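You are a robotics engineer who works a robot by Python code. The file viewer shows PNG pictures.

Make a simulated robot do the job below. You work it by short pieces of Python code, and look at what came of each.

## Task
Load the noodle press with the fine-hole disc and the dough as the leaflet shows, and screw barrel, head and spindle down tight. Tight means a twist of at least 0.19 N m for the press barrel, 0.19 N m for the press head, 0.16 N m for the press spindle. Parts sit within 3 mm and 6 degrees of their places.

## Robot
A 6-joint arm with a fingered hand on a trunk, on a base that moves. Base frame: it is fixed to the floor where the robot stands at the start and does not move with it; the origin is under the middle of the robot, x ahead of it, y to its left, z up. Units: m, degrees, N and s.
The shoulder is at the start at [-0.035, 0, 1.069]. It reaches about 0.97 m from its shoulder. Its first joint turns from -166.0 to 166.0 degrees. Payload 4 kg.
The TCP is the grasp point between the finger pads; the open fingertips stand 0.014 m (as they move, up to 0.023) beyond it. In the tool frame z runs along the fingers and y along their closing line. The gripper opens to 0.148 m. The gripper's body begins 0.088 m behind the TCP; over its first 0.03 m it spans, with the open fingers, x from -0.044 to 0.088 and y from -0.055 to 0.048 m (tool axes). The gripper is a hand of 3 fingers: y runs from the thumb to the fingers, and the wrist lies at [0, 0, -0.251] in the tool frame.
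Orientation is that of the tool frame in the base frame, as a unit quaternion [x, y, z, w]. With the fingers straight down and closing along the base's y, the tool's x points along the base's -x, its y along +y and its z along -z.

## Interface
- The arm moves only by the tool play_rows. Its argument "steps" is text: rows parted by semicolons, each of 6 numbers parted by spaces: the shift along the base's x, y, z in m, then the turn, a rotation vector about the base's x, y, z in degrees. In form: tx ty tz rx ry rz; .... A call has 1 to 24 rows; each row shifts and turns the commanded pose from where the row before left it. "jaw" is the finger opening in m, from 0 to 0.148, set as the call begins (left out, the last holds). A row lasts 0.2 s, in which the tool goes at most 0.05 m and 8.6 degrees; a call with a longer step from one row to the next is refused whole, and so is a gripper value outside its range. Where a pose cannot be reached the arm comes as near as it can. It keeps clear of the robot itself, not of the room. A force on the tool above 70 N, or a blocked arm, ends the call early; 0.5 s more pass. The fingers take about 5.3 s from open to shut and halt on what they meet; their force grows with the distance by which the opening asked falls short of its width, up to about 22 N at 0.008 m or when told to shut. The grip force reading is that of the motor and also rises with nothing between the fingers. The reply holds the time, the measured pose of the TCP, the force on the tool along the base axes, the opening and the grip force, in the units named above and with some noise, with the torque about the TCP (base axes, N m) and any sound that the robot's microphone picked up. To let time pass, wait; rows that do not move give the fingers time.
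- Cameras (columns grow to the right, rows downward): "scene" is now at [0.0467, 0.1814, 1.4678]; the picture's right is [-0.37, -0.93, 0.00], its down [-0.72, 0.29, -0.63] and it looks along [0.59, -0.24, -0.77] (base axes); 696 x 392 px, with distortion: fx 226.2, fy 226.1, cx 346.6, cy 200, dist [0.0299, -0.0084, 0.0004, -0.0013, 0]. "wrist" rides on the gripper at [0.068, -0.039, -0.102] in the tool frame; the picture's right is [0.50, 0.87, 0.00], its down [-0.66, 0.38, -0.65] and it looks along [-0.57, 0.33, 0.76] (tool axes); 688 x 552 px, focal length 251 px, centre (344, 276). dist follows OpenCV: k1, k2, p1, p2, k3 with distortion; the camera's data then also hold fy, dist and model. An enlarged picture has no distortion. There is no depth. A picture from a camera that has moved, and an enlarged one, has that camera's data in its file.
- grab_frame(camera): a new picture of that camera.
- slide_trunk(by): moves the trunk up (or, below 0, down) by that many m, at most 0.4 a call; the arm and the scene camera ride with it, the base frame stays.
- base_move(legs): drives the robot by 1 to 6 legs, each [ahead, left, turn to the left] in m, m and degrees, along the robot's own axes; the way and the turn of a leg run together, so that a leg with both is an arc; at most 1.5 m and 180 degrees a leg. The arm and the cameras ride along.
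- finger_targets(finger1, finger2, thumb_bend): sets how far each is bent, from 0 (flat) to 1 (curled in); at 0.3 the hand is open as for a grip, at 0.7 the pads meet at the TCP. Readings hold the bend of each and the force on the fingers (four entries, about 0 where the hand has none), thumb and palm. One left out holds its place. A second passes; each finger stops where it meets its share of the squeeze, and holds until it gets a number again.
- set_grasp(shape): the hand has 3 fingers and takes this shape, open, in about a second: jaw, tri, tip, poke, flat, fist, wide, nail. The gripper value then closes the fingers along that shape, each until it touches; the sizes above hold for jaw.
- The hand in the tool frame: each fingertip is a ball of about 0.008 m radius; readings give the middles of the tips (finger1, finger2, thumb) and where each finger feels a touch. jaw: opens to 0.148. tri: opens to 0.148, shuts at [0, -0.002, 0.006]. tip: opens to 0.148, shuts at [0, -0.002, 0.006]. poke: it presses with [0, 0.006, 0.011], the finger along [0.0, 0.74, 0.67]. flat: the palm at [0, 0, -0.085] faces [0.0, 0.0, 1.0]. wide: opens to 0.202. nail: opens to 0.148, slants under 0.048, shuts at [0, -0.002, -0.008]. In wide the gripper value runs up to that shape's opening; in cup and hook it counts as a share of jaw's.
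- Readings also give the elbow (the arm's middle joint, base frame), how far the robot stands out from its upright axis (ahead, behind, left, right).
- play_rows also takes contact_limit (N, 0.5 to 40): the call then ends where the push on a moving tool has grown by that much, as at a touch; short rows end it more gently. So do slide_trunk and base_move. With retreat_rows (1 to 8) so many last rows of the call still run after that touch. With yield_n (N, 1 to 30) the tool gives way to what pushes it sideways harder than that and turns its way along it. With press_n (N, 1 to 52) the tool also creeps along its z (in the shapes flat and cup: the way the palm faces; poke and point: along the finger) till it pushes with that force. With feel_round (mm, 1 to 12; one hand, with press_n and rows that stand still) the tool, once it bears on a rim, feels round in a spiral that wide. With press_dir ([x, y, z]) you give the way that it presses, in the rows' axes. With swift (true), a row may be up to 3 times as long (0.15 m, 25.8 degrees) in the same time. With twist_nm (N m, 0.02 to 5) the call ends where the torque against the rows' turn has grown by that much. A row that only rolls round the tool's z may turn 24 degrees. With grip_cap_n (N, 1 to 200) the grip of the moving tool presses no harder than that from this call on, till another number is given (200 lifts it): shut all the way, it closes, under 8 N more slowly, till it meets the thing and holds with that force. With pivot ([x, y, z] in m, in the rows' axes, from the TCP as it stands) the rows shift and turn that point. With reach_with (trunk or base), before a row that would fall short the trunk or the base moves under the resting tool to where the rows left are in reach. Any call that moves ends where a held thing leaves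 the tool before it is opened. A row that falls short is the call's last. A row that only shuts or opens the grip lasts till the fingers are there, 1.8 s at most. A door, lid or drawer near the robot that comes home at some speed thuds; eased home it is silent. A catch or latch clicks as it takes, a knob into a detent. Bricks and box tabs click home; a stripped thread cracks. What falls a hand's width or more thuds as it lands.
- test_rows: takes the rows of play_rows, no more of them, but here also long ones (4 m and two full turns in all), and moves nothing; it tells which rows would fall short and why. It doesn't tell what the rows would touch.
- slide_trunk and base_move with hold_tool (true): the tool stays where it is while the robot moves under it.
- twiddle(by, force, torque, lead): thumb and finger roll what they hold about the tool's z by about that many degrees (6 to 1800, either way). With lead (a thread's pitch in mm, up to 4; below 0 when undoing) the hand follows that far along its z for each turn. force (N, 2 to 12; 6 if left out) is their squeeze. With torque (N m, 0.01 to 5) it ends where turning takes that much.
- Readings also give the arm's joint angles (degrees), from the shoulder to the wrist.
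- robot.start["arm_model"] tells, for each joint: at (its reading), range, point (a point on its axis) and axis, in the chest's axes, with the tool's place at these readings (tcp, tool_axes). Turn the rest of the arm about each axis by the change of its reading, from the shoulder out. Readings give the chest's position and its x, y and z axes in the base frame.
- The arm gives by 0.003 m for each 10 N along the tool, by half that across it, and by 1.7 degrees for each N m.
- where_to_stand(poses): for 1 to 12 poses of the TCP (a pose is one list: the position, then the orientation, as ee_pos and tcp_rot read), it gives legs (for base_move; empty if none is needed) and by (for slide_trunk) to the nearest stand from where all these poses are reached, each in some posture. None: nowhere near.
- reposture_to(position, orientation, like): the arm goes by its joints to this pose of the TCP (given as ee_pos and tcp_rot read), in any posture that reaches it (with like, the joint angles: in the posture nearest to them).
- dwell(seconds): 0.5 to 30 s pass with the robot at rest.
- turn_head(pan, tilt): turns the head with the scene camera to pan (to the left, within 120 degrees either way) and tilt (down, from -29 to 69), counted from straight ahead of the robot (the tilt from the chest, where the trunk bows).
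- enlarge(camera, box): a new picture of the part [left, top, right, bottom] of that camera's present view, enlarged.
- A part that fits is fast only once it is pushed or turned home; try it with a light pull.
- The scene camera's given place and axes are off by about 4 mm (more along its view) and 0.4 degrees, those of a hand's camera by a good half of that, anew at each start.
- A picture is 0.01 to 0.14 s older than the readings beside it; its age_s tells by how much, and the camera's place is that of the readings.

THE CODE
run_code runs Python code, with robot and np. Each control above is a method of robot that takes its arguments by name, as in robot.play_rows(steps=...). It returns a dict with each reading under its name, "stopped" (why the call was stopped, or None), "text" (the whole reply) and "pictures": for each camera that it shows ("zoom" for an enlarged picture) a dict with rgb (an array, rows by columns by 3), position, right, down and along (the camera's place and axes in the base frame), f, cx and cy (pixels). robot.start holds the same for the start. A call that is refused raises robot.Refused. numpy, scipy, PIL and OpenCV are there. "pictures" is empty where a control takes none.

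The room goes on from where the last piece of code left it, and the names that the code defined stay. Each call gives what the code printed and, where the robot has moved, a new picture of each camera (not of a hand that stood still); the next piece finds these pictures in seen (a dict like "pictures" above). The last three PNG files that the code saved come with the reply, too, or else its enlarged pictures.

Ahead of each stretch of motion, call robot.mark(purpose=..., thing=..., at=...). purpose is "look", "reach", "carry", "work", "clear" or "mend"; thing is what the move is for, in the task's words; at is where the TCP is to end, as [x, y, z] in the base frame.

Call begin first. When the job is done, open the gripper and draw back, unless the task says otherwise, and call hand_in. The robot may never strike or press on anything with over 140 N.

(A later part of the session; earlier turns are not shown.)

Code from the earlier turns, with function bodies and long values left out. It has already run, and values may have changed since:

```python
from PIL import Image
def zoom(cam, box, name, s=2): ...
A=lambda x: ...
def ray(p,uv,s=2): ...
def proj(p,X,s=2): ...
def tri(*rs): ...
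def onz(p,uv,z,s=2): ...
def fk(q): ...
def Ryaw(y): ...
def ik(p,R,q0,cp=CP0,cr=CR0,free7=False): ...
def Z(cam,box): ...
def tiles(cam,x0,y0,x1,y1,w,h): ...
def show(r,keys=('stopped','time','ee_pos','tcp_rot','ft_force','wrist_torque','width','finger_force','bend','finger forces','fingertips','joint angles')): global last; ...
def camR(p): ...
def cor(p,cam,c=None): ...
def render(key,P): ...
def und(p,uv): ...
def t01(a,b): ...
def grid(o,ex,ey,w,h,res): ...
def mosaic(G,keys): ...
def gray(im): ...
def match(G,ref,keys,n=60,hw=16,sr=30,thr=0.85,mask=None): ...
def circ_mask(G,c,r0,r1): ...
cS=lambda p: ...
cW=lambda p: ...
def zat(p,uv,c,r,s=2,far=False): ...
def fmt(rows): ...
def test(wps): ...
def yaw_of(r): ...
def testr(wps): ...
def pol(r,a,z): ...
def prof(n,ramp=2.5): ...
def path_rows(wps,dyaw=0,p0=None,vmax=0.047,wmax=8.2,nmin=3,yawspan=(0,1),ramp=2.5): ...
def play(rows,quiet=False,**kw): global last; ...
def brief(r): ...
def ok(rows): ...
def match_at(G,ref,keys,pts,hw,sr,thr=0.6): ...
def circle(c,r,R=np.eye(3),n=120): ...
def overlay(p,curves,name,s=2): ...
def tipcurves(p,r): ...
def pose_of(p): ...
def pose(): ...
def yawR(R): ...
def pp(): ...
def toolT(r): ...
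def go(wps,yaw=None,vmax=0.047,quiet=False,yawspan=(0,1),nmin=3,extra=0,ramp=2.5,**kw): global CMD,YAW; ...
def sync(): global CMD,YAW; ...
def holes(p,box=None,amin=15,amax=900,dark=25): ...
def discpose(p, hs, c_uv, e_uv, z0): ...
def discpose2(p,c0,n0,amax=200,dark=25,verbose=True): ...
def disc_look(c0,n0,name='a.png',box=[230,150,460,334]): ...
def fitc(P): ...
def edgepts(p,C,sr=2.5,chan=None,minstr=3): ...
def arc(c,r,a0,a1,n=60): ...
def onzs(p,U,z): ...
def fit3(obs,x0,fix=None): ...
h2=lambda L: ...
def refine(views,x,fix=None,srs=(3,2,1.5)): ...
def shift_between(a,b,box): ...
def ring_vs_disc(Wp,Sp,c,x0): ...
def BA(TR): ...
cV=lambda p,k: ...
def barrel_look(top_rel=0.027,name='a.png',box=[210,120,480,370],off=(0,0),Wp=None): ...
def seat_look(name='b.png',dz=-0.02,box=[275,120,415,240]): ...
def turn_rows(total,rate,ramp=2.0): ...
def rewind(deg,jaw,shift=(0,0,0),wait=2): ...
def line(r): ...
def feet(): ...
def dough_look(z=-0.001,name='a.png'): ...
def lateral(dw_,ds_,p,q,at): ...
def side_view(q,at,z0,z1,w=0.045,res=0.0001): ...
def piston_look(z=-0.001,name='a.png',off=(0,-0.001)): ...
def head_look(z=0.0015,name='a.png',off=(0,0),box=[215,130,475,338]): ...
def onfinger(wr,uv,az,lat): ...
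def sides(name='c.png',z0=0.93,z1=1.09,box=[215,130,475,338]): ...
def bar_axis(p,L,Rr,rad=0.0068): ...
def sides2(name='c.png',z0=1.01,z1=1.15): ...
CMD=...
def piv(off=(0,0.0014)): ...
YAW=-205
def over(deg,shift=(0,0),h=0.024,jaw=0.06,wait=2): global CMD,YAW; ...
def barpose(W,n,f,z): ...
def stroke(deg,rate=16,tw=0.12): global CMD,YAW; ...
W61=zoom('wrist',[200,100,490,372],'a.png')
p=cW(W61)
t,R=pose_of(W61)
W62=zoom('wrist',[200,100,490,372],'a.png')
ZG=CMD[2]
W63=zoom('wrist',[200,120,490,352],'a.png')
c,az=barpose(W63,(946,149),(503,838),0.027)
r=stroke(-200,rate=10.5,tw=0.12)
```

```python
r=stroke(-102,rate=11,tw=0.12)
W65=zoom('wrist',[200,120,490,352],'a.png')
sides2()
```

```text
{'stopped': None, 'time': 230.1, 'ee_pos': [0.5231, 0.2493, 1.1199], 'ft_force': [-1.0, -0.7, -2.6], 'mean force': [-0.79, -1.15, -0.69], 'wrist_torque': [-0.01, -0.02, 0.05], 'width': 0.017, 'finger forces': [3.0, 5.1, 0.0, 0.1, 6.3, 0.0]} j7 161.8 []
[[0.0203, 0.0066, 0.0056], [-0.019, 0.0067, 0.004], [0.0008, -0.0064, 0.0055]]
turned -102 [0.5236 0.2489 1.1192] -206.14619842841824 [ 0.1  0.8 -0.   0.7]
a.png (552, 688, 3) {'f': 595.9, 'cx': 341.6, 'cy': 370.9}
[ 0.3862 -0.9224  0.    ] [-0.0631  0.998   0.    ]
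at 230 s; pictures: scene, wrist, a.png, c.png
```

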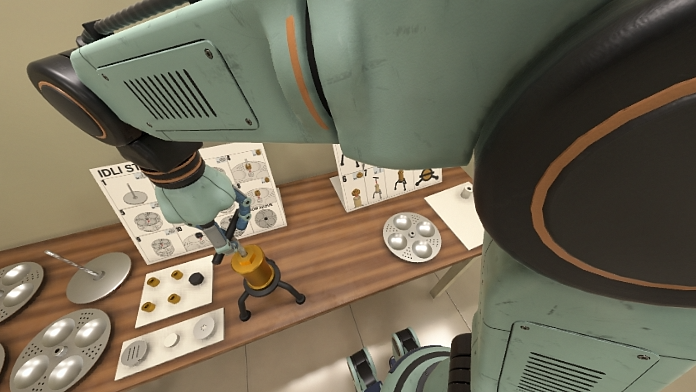

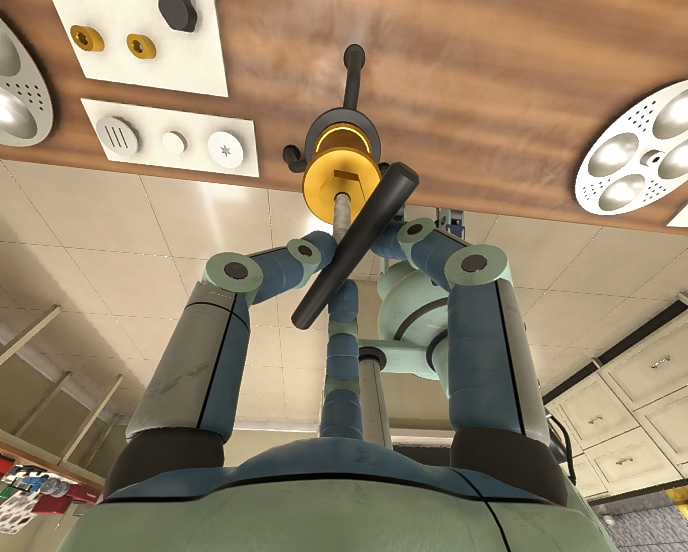

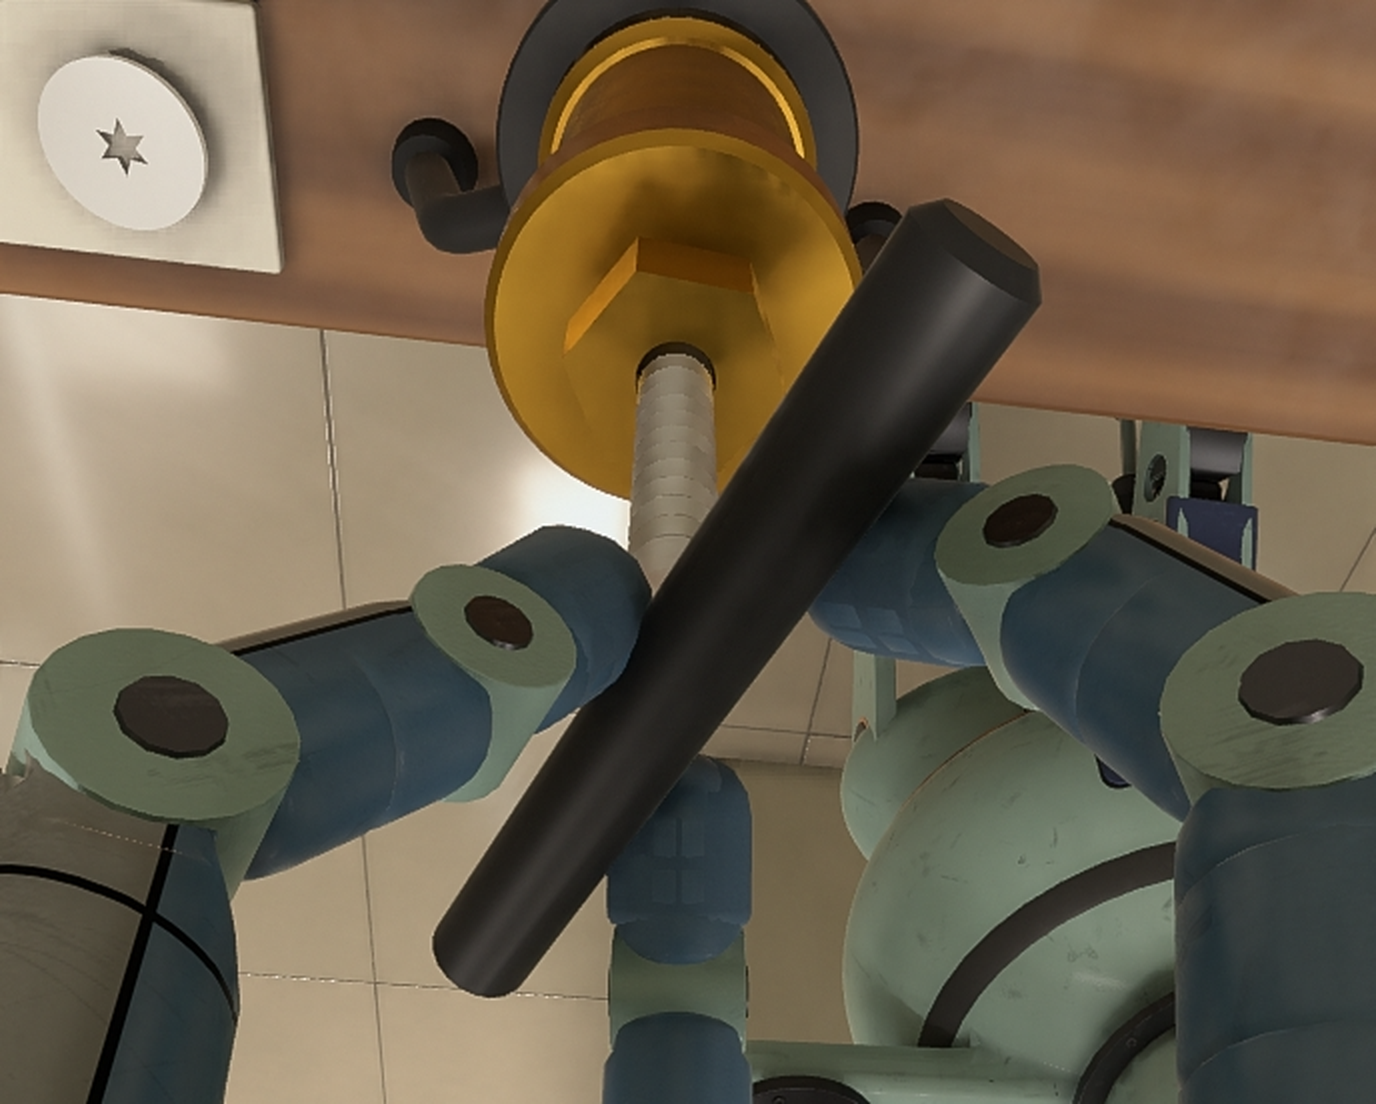

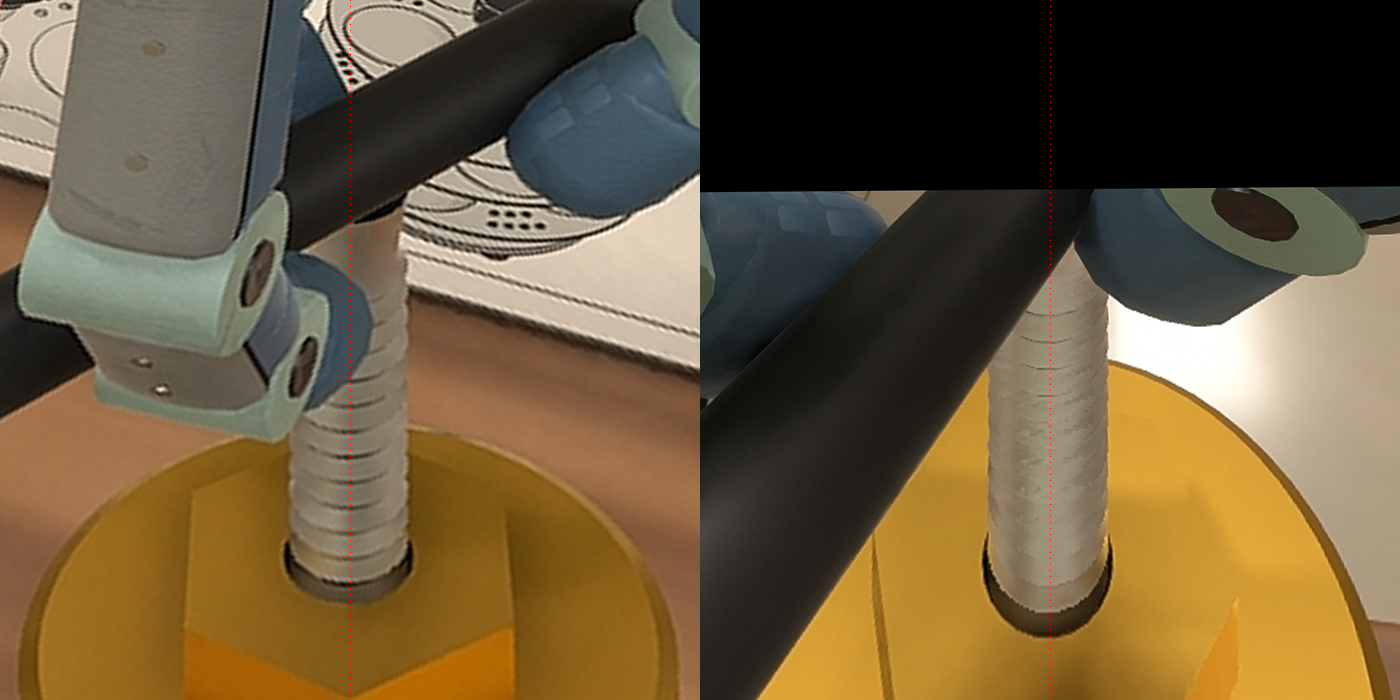

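```python
c,az=barpose(W65,(993,234),(484,964),0.004)
ZG=CMD[2]
r=over(300-az,(-0.0002,-0.0002),h=0.023,jaw=0.056)
W66=zoom('wrist',[200,120,490,352],'a.png')
```

```text
centre tool [-0.0015  0.0023  0.004 ] base [-0.0023 -0.0014 -0.004 ] len 0.11133490119982412 az -0.8895036189856357
{'stopped': None, 'time': 235.1, 'ee_pos': [0.5253, 0.2482, 1.1447], 'ft_force': [-0.6, -0.2, 0.2], 'mean force': None, 'wrist_torque': [0.0, -0.01, -0.01], 'width': 0.0556, 'finger forces': [0.0, 0.0, 0.1, 0.0, 0.0, 0.0]} j7 -139.2 []
a.png (552, 688, 3) {'f': 595.9, 'cx': 341.6, 'cy': 370.9}
at 235 s; pictures: scene, wrist, a.png
```

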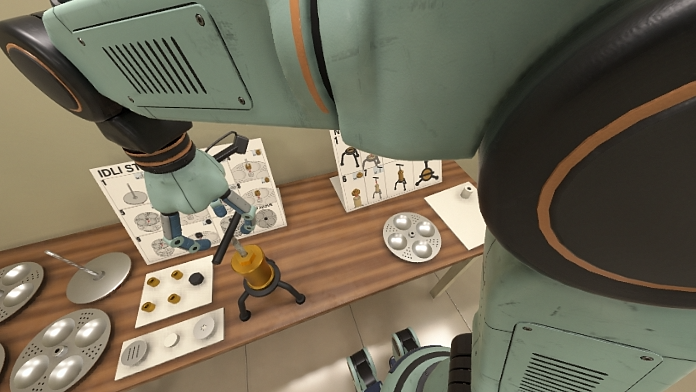

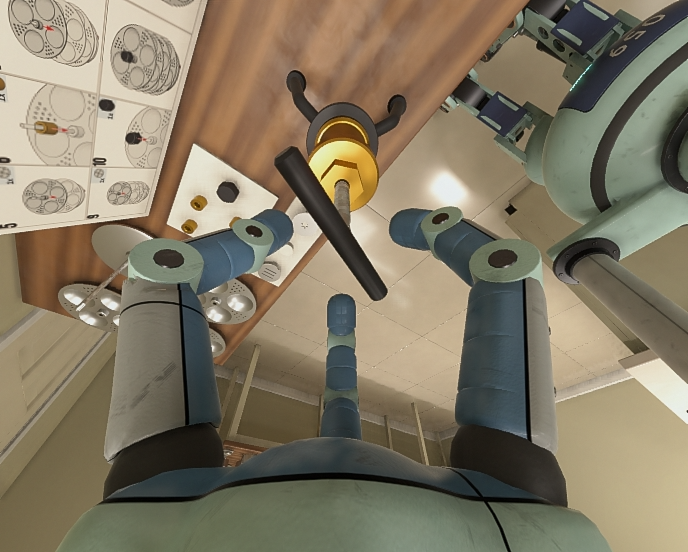

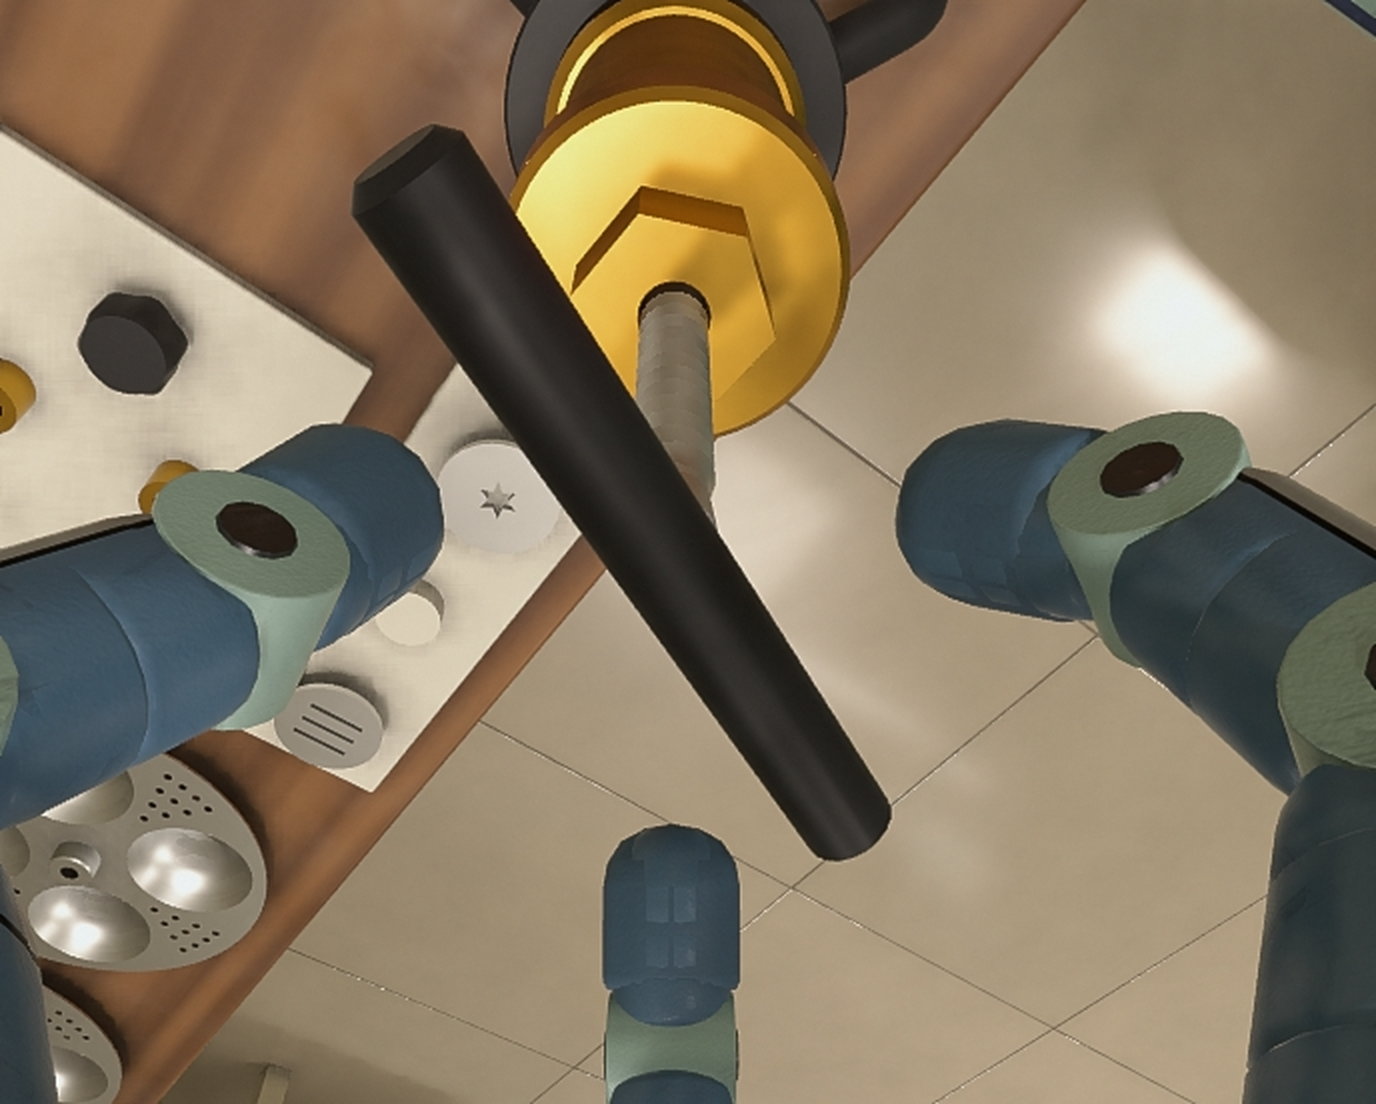

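```python
c,az=barpose(W66,(395,155),(847,832),0.027)
assert np.linalg.norm(c[:2])<0.003 and abs(az+60)<3
r=go([[CMD[0],CMD[1],ZG]],vmax=0.012,contact_limit=4,grip_cap_n=20,quiet=True);line(r)
assert not r['stopped']
r=robot.finger_targets(finger1=0.695,finger2=0.624,thumb_bend=0.624);last=r
r=play(np.zeros((3,6)),quiet=True);line(r);print(r['bend'],r.get('touch'))
if np.linalg.norm(r['mean force'][:2])<4:
    r=stroke(-240,rate=11,tw=0.12)
W67=zoom('wrist',[200,120,490,352],'a.png')
```

```text
centre tool [-0.0011  0.0005  0.027 ] base [-0.0006  0.001  -0.027 ] len 0.1095563625767869 az -59.27036014668689
{'stopped': None, 'time': 236.6, 'ee_pos': [0.5245, 0.2474, 1.1202], 'ft_force': [0.2, -0.5, 0.9], 'mean force': None, 'wrist_torque': [-0.01, -0.03, -0.01], 'width': 0.0556, 'finger forces': [0.1, 0.1, 0.0, 0.0, 0.0, 0.1]} j7 -139.0 []
{'stopped': None, 'time': 238.5, 'ee_pos': [0.5225, 0.2496, 1.1195], 'ft_force': [0.6, 3.2, 0.8], 'mean force': [1.2, 3.46, 0.11], 'wrist_torque': [-0.03, 0.03, 0.0], 'width': 0.0163, 'finger forces': [2.4, 3.6, 0.1, 0.1, 3.3, 0.0]} j7 -139.0 []
[0.66, 0.63, 0.6] [[0.0072, 0.0037, 0.0075], [-0.0137, 0.012, 0.0035], [0.0057, -0.0198, 0.0032]]
{'stopped': 'stopped in row 22: the torque grew by the amount asked; the commanded pose is now the measured one', 'time': 243.2, 'ee_pos': [0.5232, 0.2474, 1.1163], 'ft_force': [0.4, 1.9, -0.7], 'mean force': None, 'wrist_torque': [0.02, -0.02, -0.01], 'width': 0.016, 'finger forces': [5.9, 2.2, 0.1, 0.0, 3.0, 0.1]} j7 64.8 []
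[[0.0057, 0.0033, 0.0062], [-0.017, 0.0167, 0.0053], [0.005, -0.0203, 0.0048]]
turned -203.8 [0.5234 0.2487 1.1163] -109.0566948094326 [0.2 0.8 0.1 0.7]
a.png (552, 688, 3) {'f': 595.9, 'cx': 341.6, 'cy': 370.9}
at 243 s; pictures: scene, wrist, a.png
```

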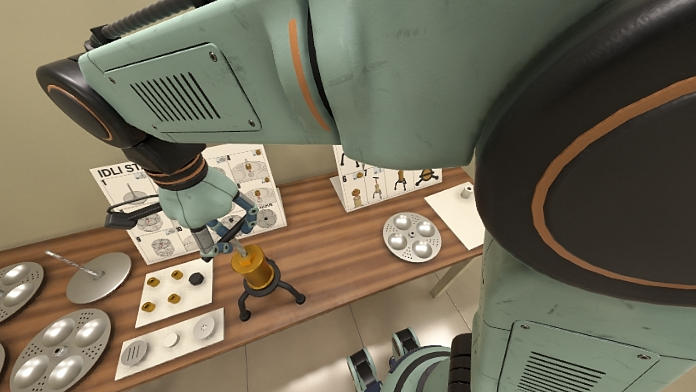

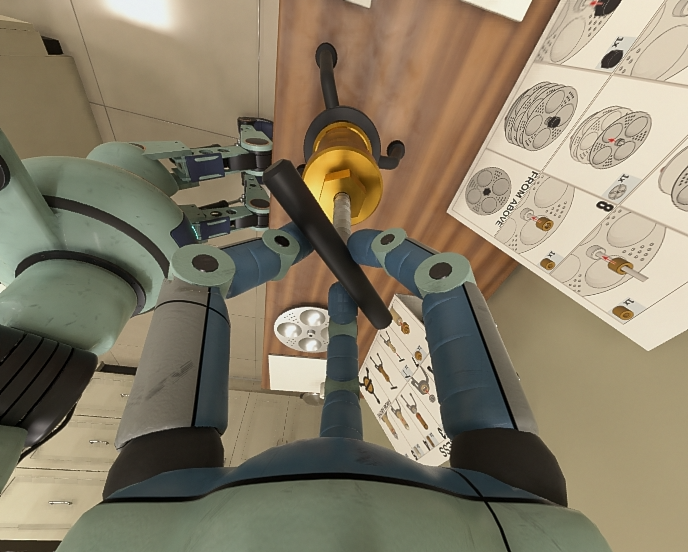

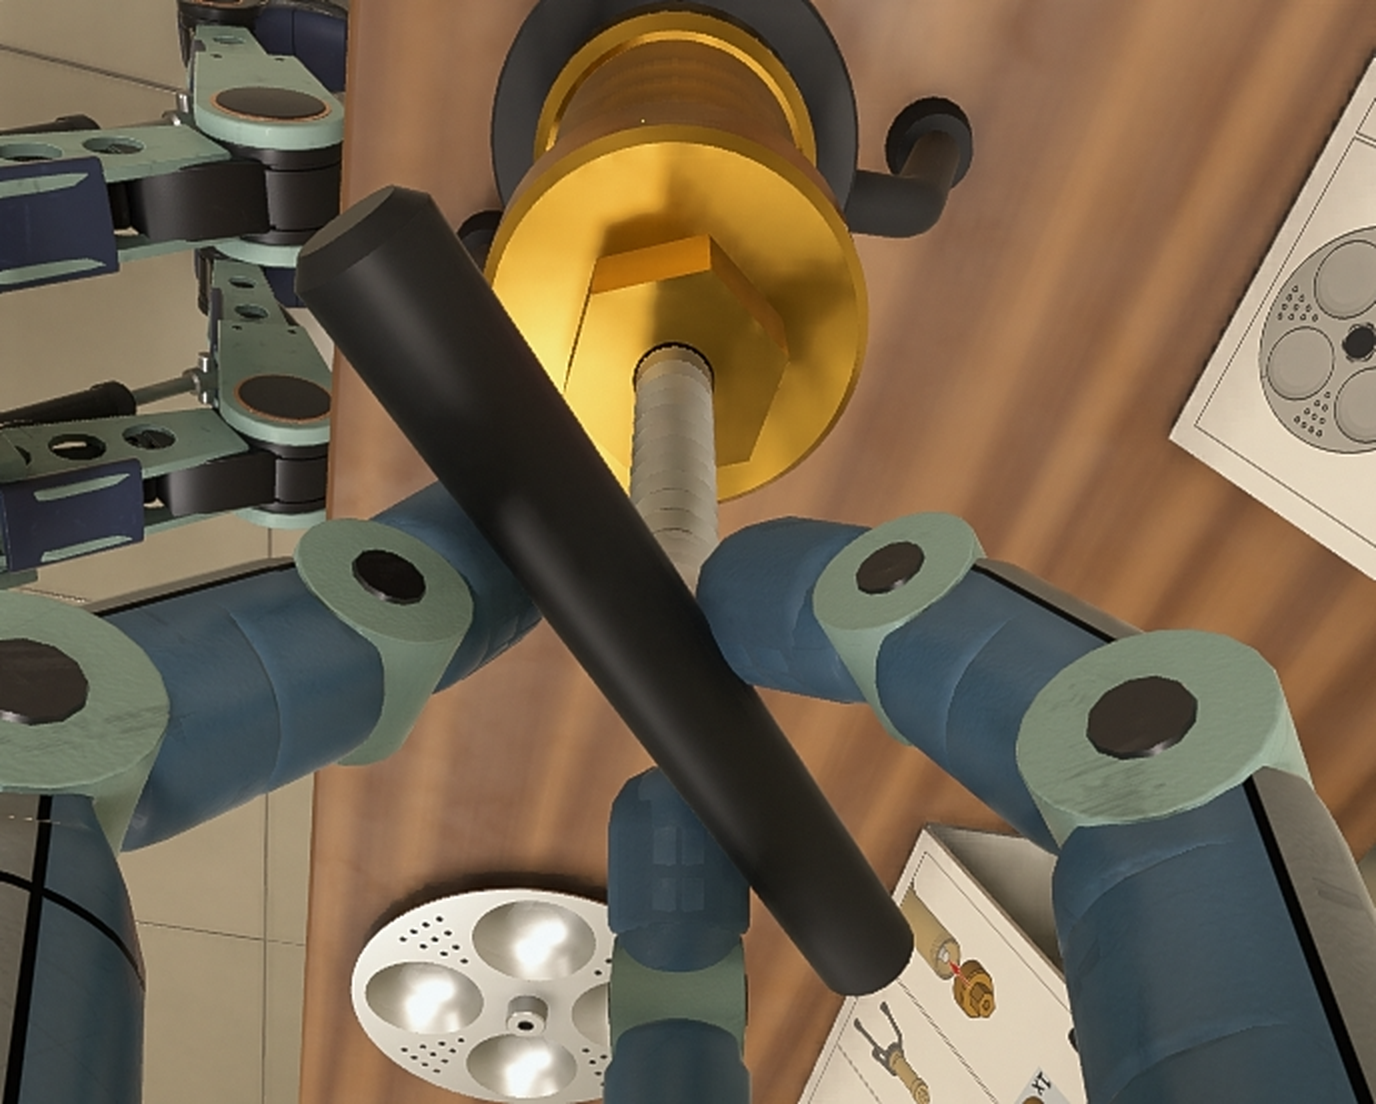

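```python
r=robot.finger_targets(finger1=0.708,finger2=0.642,thumb_bend=0.642);last=r;line(r);print(r['bend'],r.get('touch'))
SB=Z('scene',[190,205,290,290])
def tstep(d,xy=(0,0)):
    global YAW,CMD
    rows=np.zeros((4,6));rows[:2,5]=-d/2;rows[:2,:2]=A(xy)/2
    r=play(rows,quiet=True);YAW-=d;CMD=CMD+A([*xy,0]);line(r);return r
for d in (3,2.5,2):
    r=tstep(d)
    if r['wrist_torque'][2]>0.19 or np.linalg.norm(r['mean force'][:2])>4: break
print(feet())
W68=zoom('wrist',[200,120,490,352],'a.png')
```

```text
{'stopped': None, 'time': 244.1, 'ee_pos': [0.5214, 0.2484, 1.1165], 'ft_force': [-3.9, 1.2, 2.7], 'mean force': [-2.18, 1.55, 1.11], 'wrist_torque': [0.07, 0.0, 0.11], 'width': 0.0127, 'finger forces': [8.4, 1.3, 0.1, 0.0, 9.7, 0.0]} j7 64.6 []
[0.66, 0.65, 0.66] [[0.006, 0.0053, 0.0087], [-0.0113, 0.0086, 0.0049], [0.0045, -0.0156, 0.0035]]
{'stopped': None, 'time': 245.4, 'ee_pos': [0.5252, 0.2466, 1.1164], 'ft_force': [0.9, 0.2, 1.3], 'mean force': [0.06, -0.27, 0.95], 'wrist_torque': [0.02, -0.09, 0.11], 'width': 0.0161, 'finger forces': [8.6, 2.0, 0.0, 0.1, 6.3, 0.0]} j7 67.5 []
{'stopped': None, 'time': 246.3, 'ee_pos': [0.5221, 0.2469, 1.1175], 'ft_force': [-2.1, -1.5, 0.2], 'mean force': [-2.04, -1.11, 1.08], 'wrist_torque': [0.02, -0.04, 0.2], 'width': 0.0158, 'finger forces': [8.7, 1.2, 0.0, 0.0, 10.2, 0.0]} j7 69.7 []
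[-0.6  0.4 -0.5  0.2]
a.png (552, 688, 3) {'f': 595.9, 'cx': 341.6, 'cy': 370.9}
at 246 s; pictures: scene, wrist, a.png
```

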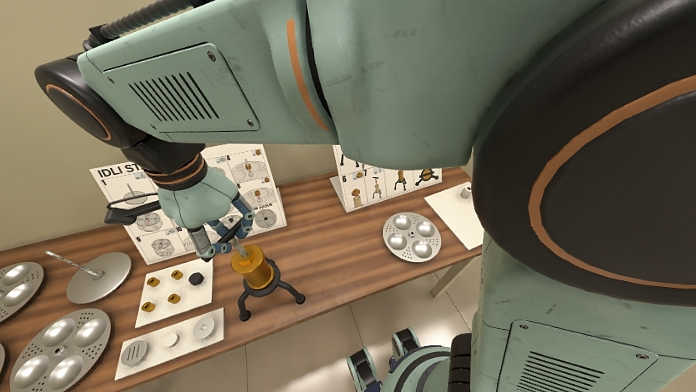

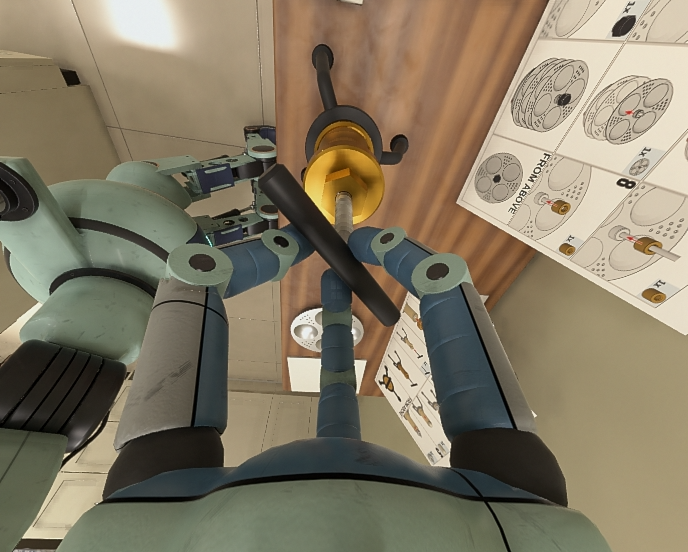

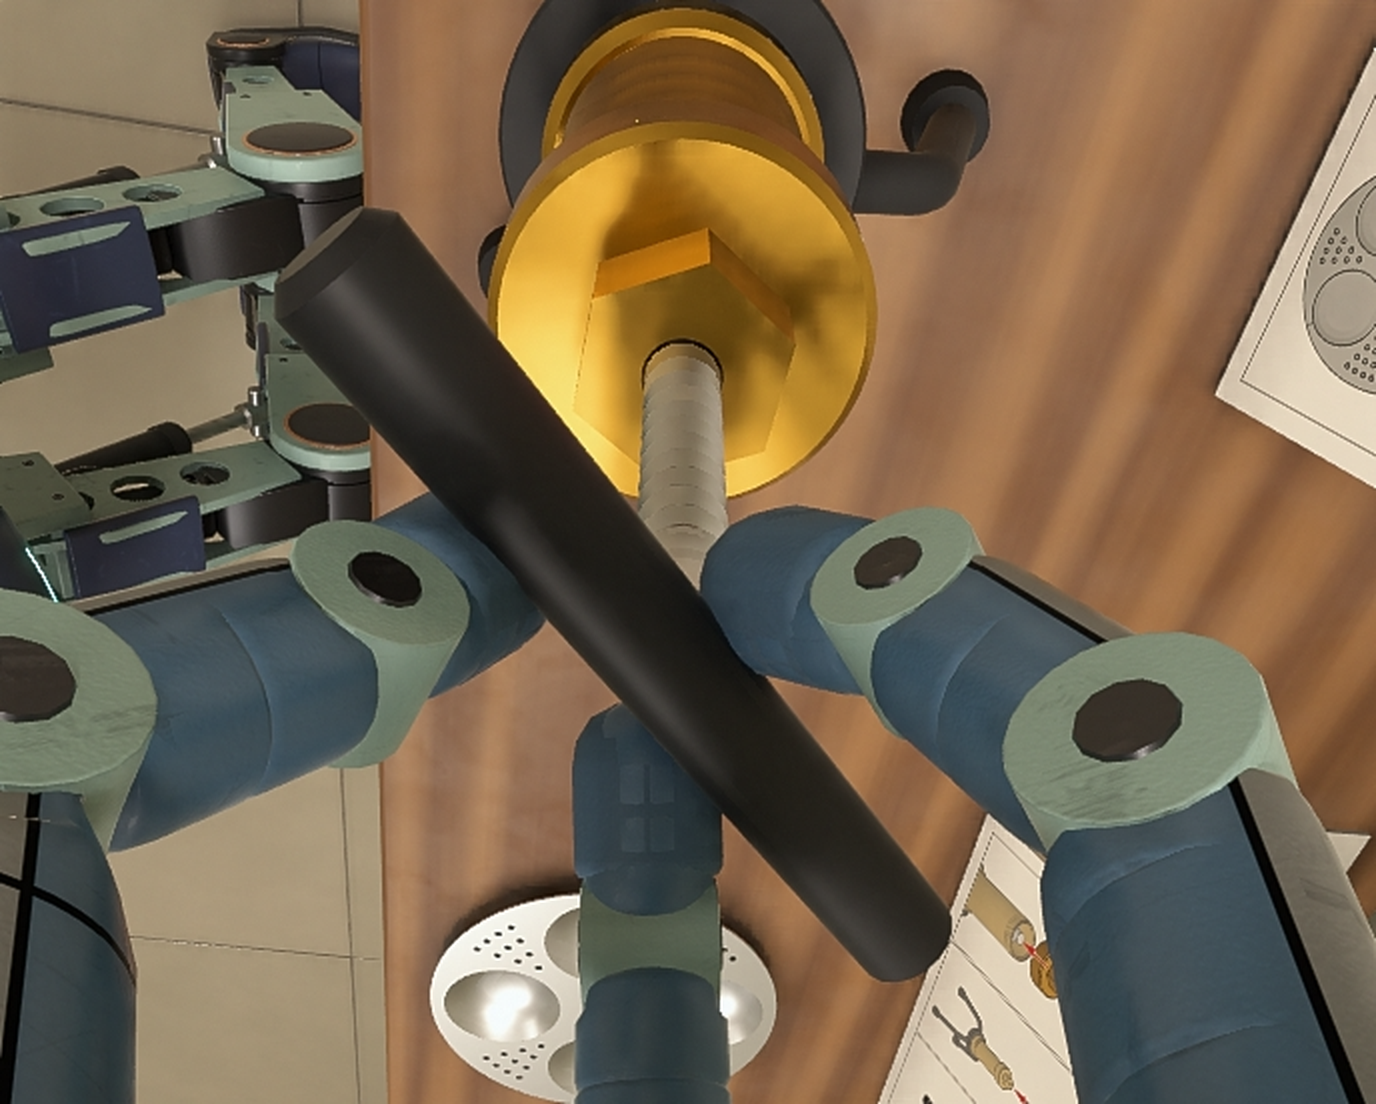

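```python
for i in range(3):
    f=A(last['mean force'][:2])
    r=tstep(2.0,xy=np.clip(f*0.00015,-0.0005,0.0005))
    if r['wrist_torque'][2]>=0.25 or np.linalg.norm(r['mean force'][:2])>4.5: break
T=[]
for i in range(2):
    r=robot.dwell(seconds=0.5);last=r;T.append(r['wrist_torque'][2])
line(r);print(T,r.get('touch'),feet())
SB2=Z('scene',[190,205,290,290])
Image.fromarray(np.vstack([SB['rgb'],SB2['rgb']])).resize((1392,1560),Image.LANCZOS).save('b.png')
W69=zoom('wrist',[200,120,490,352],'a.png')
```

```text
{'stopped': None, 'time': 247.2, 'ee_pos': [0.522, 0.2465, 1.1173], 'ft_force': [-3.5, -2.6, 1.8], 'mean force': [-3.11, -2.1, 2.03], 'wrist_torque': [0.05, -0.02, 0.25], 'width': 0.0159, 'finger forces': [9.2, 0.7, 0.0, 0.1, 12.4, 0.0]} j7 71.7 []
{'stopped': None, 'time': 248.2, 'ee_pos': [0.522, 0.2465, 1.1173], 'ft_force': [-3.9, -1.6, 2.2], 'mean force': [-3.07, -1.94, 2.16], 'wrist_torque': [0.04, -0.04, 0.27], 'width': 0.0159, 'finger forces': [9.3, 0.7, 0.0, 0.1, 12.4, 0.1]} j7 71.7 []
[0.28, 0.27] [[0.0064, 0.0027, 0.008], [-0.0076, 0.0081, 0.0048], [0.0044, -0.0207, 0.0036]] [-0.7  0.3 -0.6 -0. ]
a.png (552, 688, 3) {'f': 595.9, 'cx': 341.6, 'cy': 370.9}
at 248 s; pictures: scene, wrist, b.png, a.png
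```

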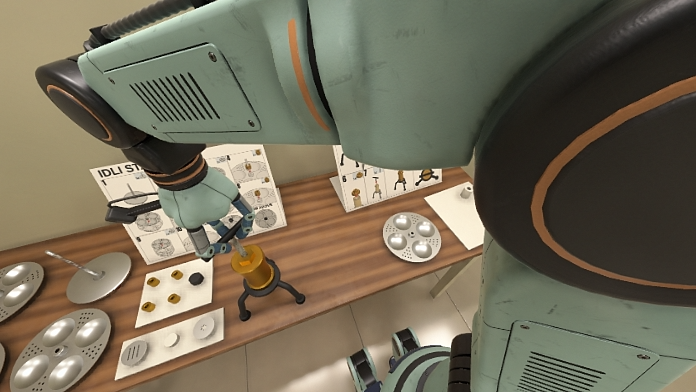

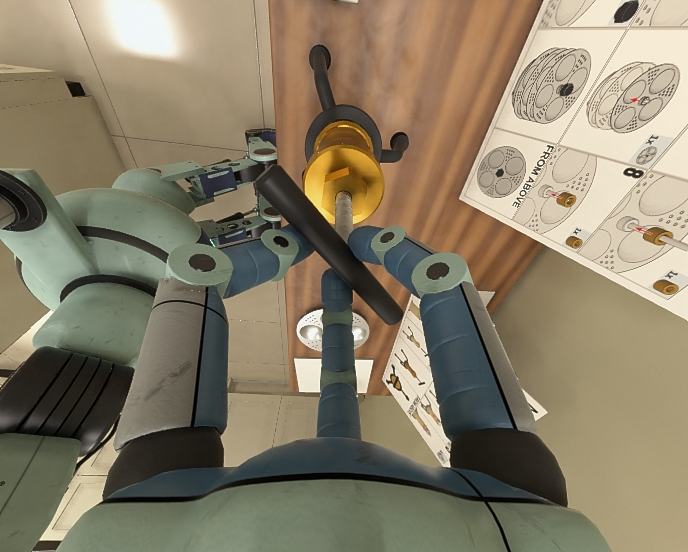

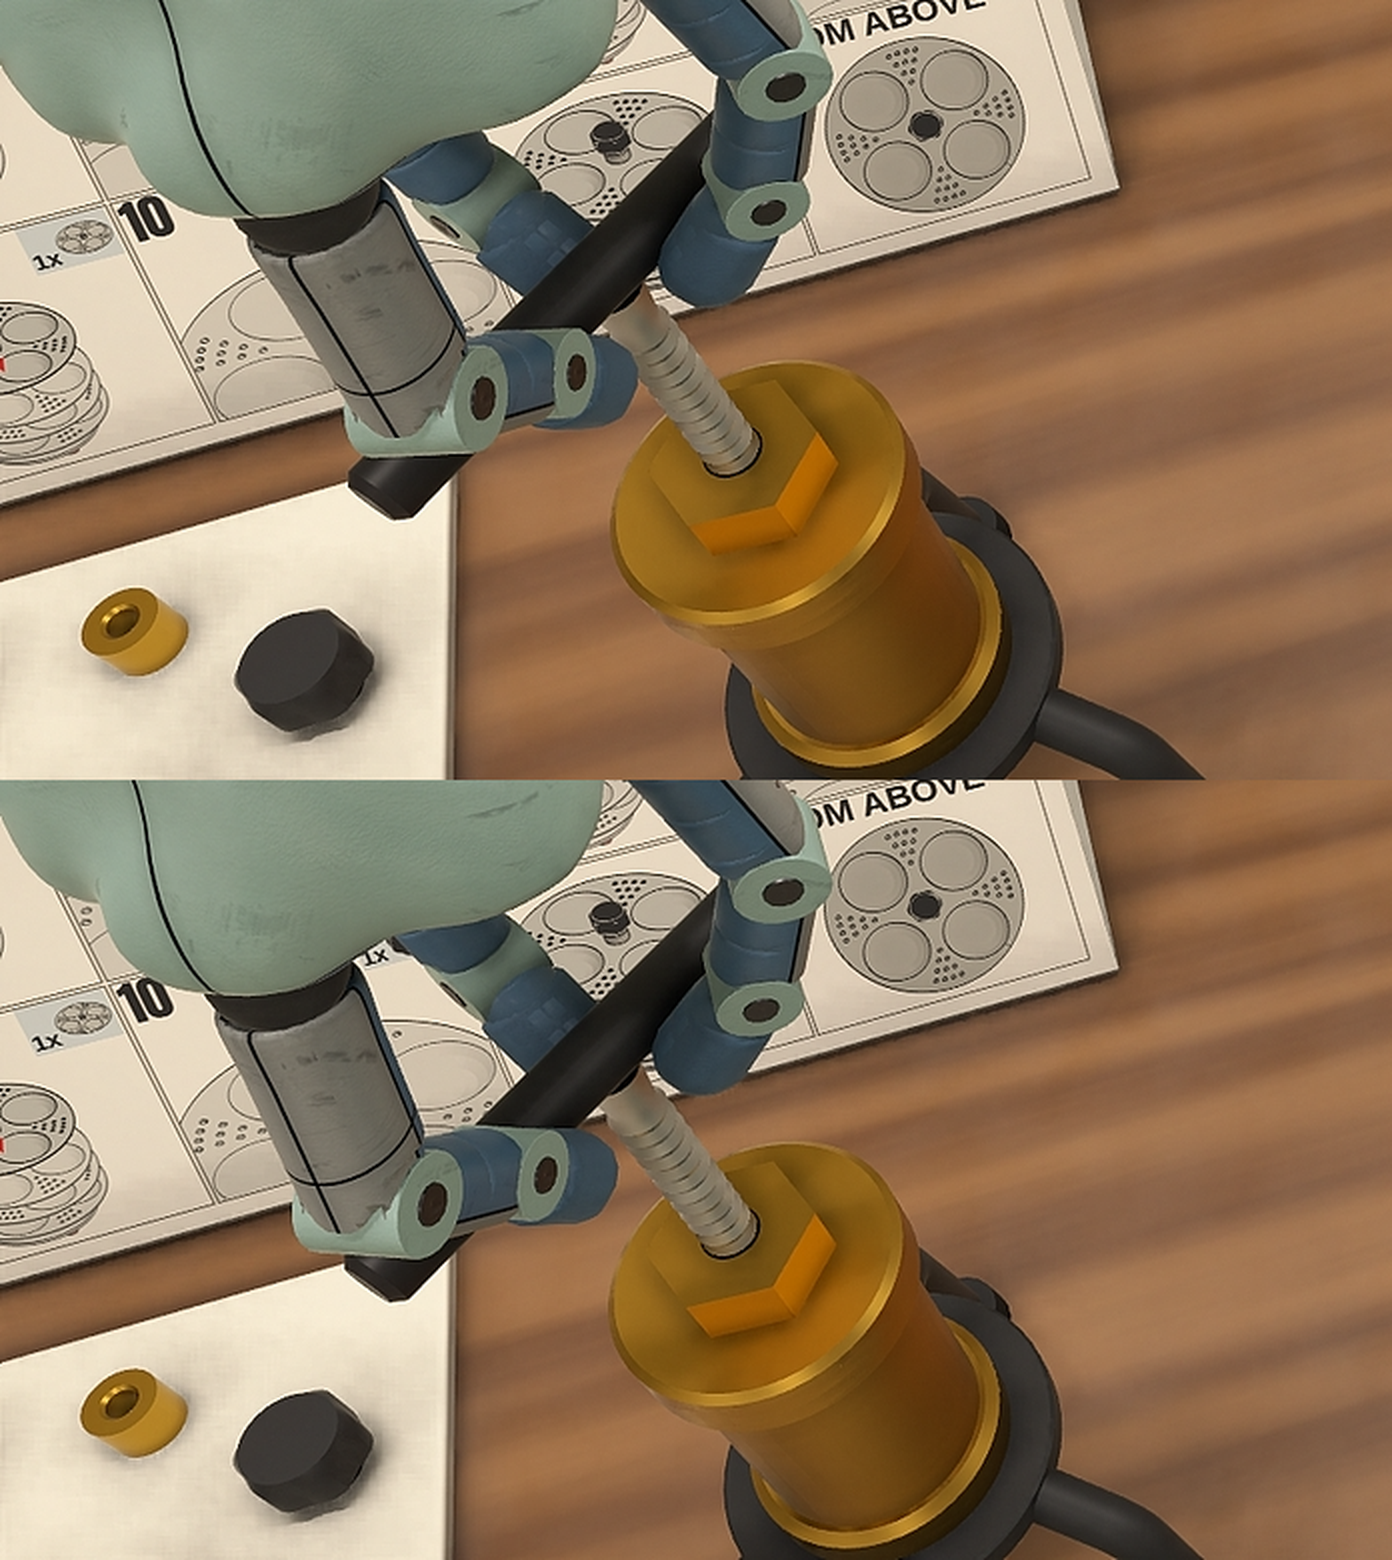

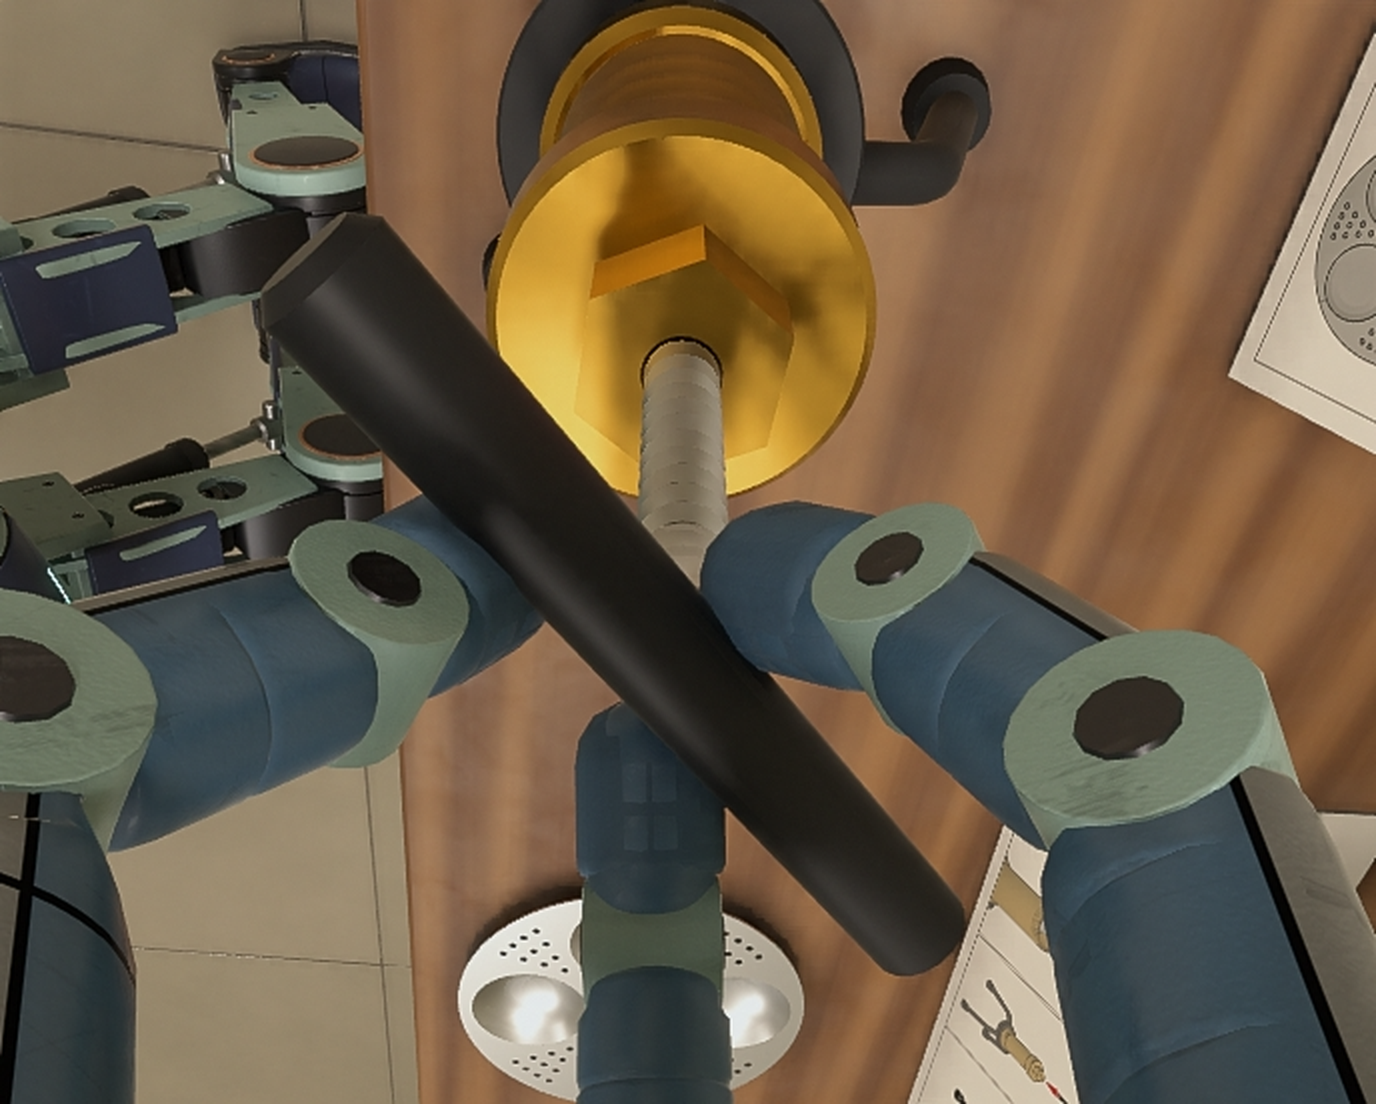

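```python
END=[0.59,0.03,1.19]
robot.mark(purpose='clear',thing='press spindle',at=END)
pre=np.zeros((5,6));pre[2:5,5]=[1.5,2.5,2.0]
rows=path_rows([CMD+A([0,0,0.04]),CMD+A([0.005,-0.02,0.068]),END],0,p0=CMD,vmax=0.028,yawspan=(0,1),nmin=3,ramp=3.5)
rows=np.vstack([pre,rows]);print(np.round(np.cumsum(rows,0)[:,:3]+CMD,3))
assert ok(rows) and len(rows)<=24
r=play(rows,jaw=0.11,grip_cap_n=200)
if not r['stopped']: CMD=A(END);YAW+=6
print(feet())
S40=zoom('scene',[170,200,330,330],'a.png')
S41=zoom('scene',[320,95,450,215],'b.png')
```

```text
[[0.523 0.249 1.116]
 [0.523 0.249 1.116]
 [0.523 0.249 1.116]
 [0.523 0.249 1.116]
 [0.523 0.249 1.116]
 [0.523 0.249 1.12 ]
 [0.523 0.249 1.132]
 [0.523 0.249 1.151]
 [0.525 0.24  1.176]
 [0.531 0.217 1.185]
 [0.538 0.191 1.187]
 [0.546 0.165 1.188]
 [0.554 0.14  1.189]
 [0.562 0.114 1.19 ]
 [0.571 0.088 1.19 ]
 [0.579 0.063 1.19 ]
 [0.585 0.045 1.19 ]
 [0.589 0.034 1.19 ]
 [0.59  0.03  1.19 ]]
time: 253.6
ee_pos: [0.589, 0.027, 1.1889]
tcp_rot: [0.822, 0.57, 0.001, -0.003]
ft_force: [0.6, -0.2, 0.0]
wrist_torque: [0.0, 0.03, 0.0]
width: 0.1108
finger_force: 0.0
bend: [0.4, 0.4, 0.4]
finger forces: [0.1, 0.1, 0.1, 0.0, 0.0, 0.0]
fingertips: [[0.0544, 0.0324, 0.0056], [-0.0542, 0.0326, 0.0052], [0.0002, -0.063, 0.0059]]
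joint angles: [-12.1, -2.4, 0.0, 88.4, -1.8, 84.5, 32.6]
joints allow a turn about the tool's z of: [140.0, -200.0] 
yaw -110.5
[-0.2  0.5 -0.1  0.5]
a.png (390, 696, 3) {'f': 683.7, 'cx': 634.8, 'cy': 0.1}
b.png (390, 696, 3) {'f': 737.9, 'cx': 223.4, 'cy': 340.5}
at 254 s; pictures: scene, wrist, a.png, b.png
```

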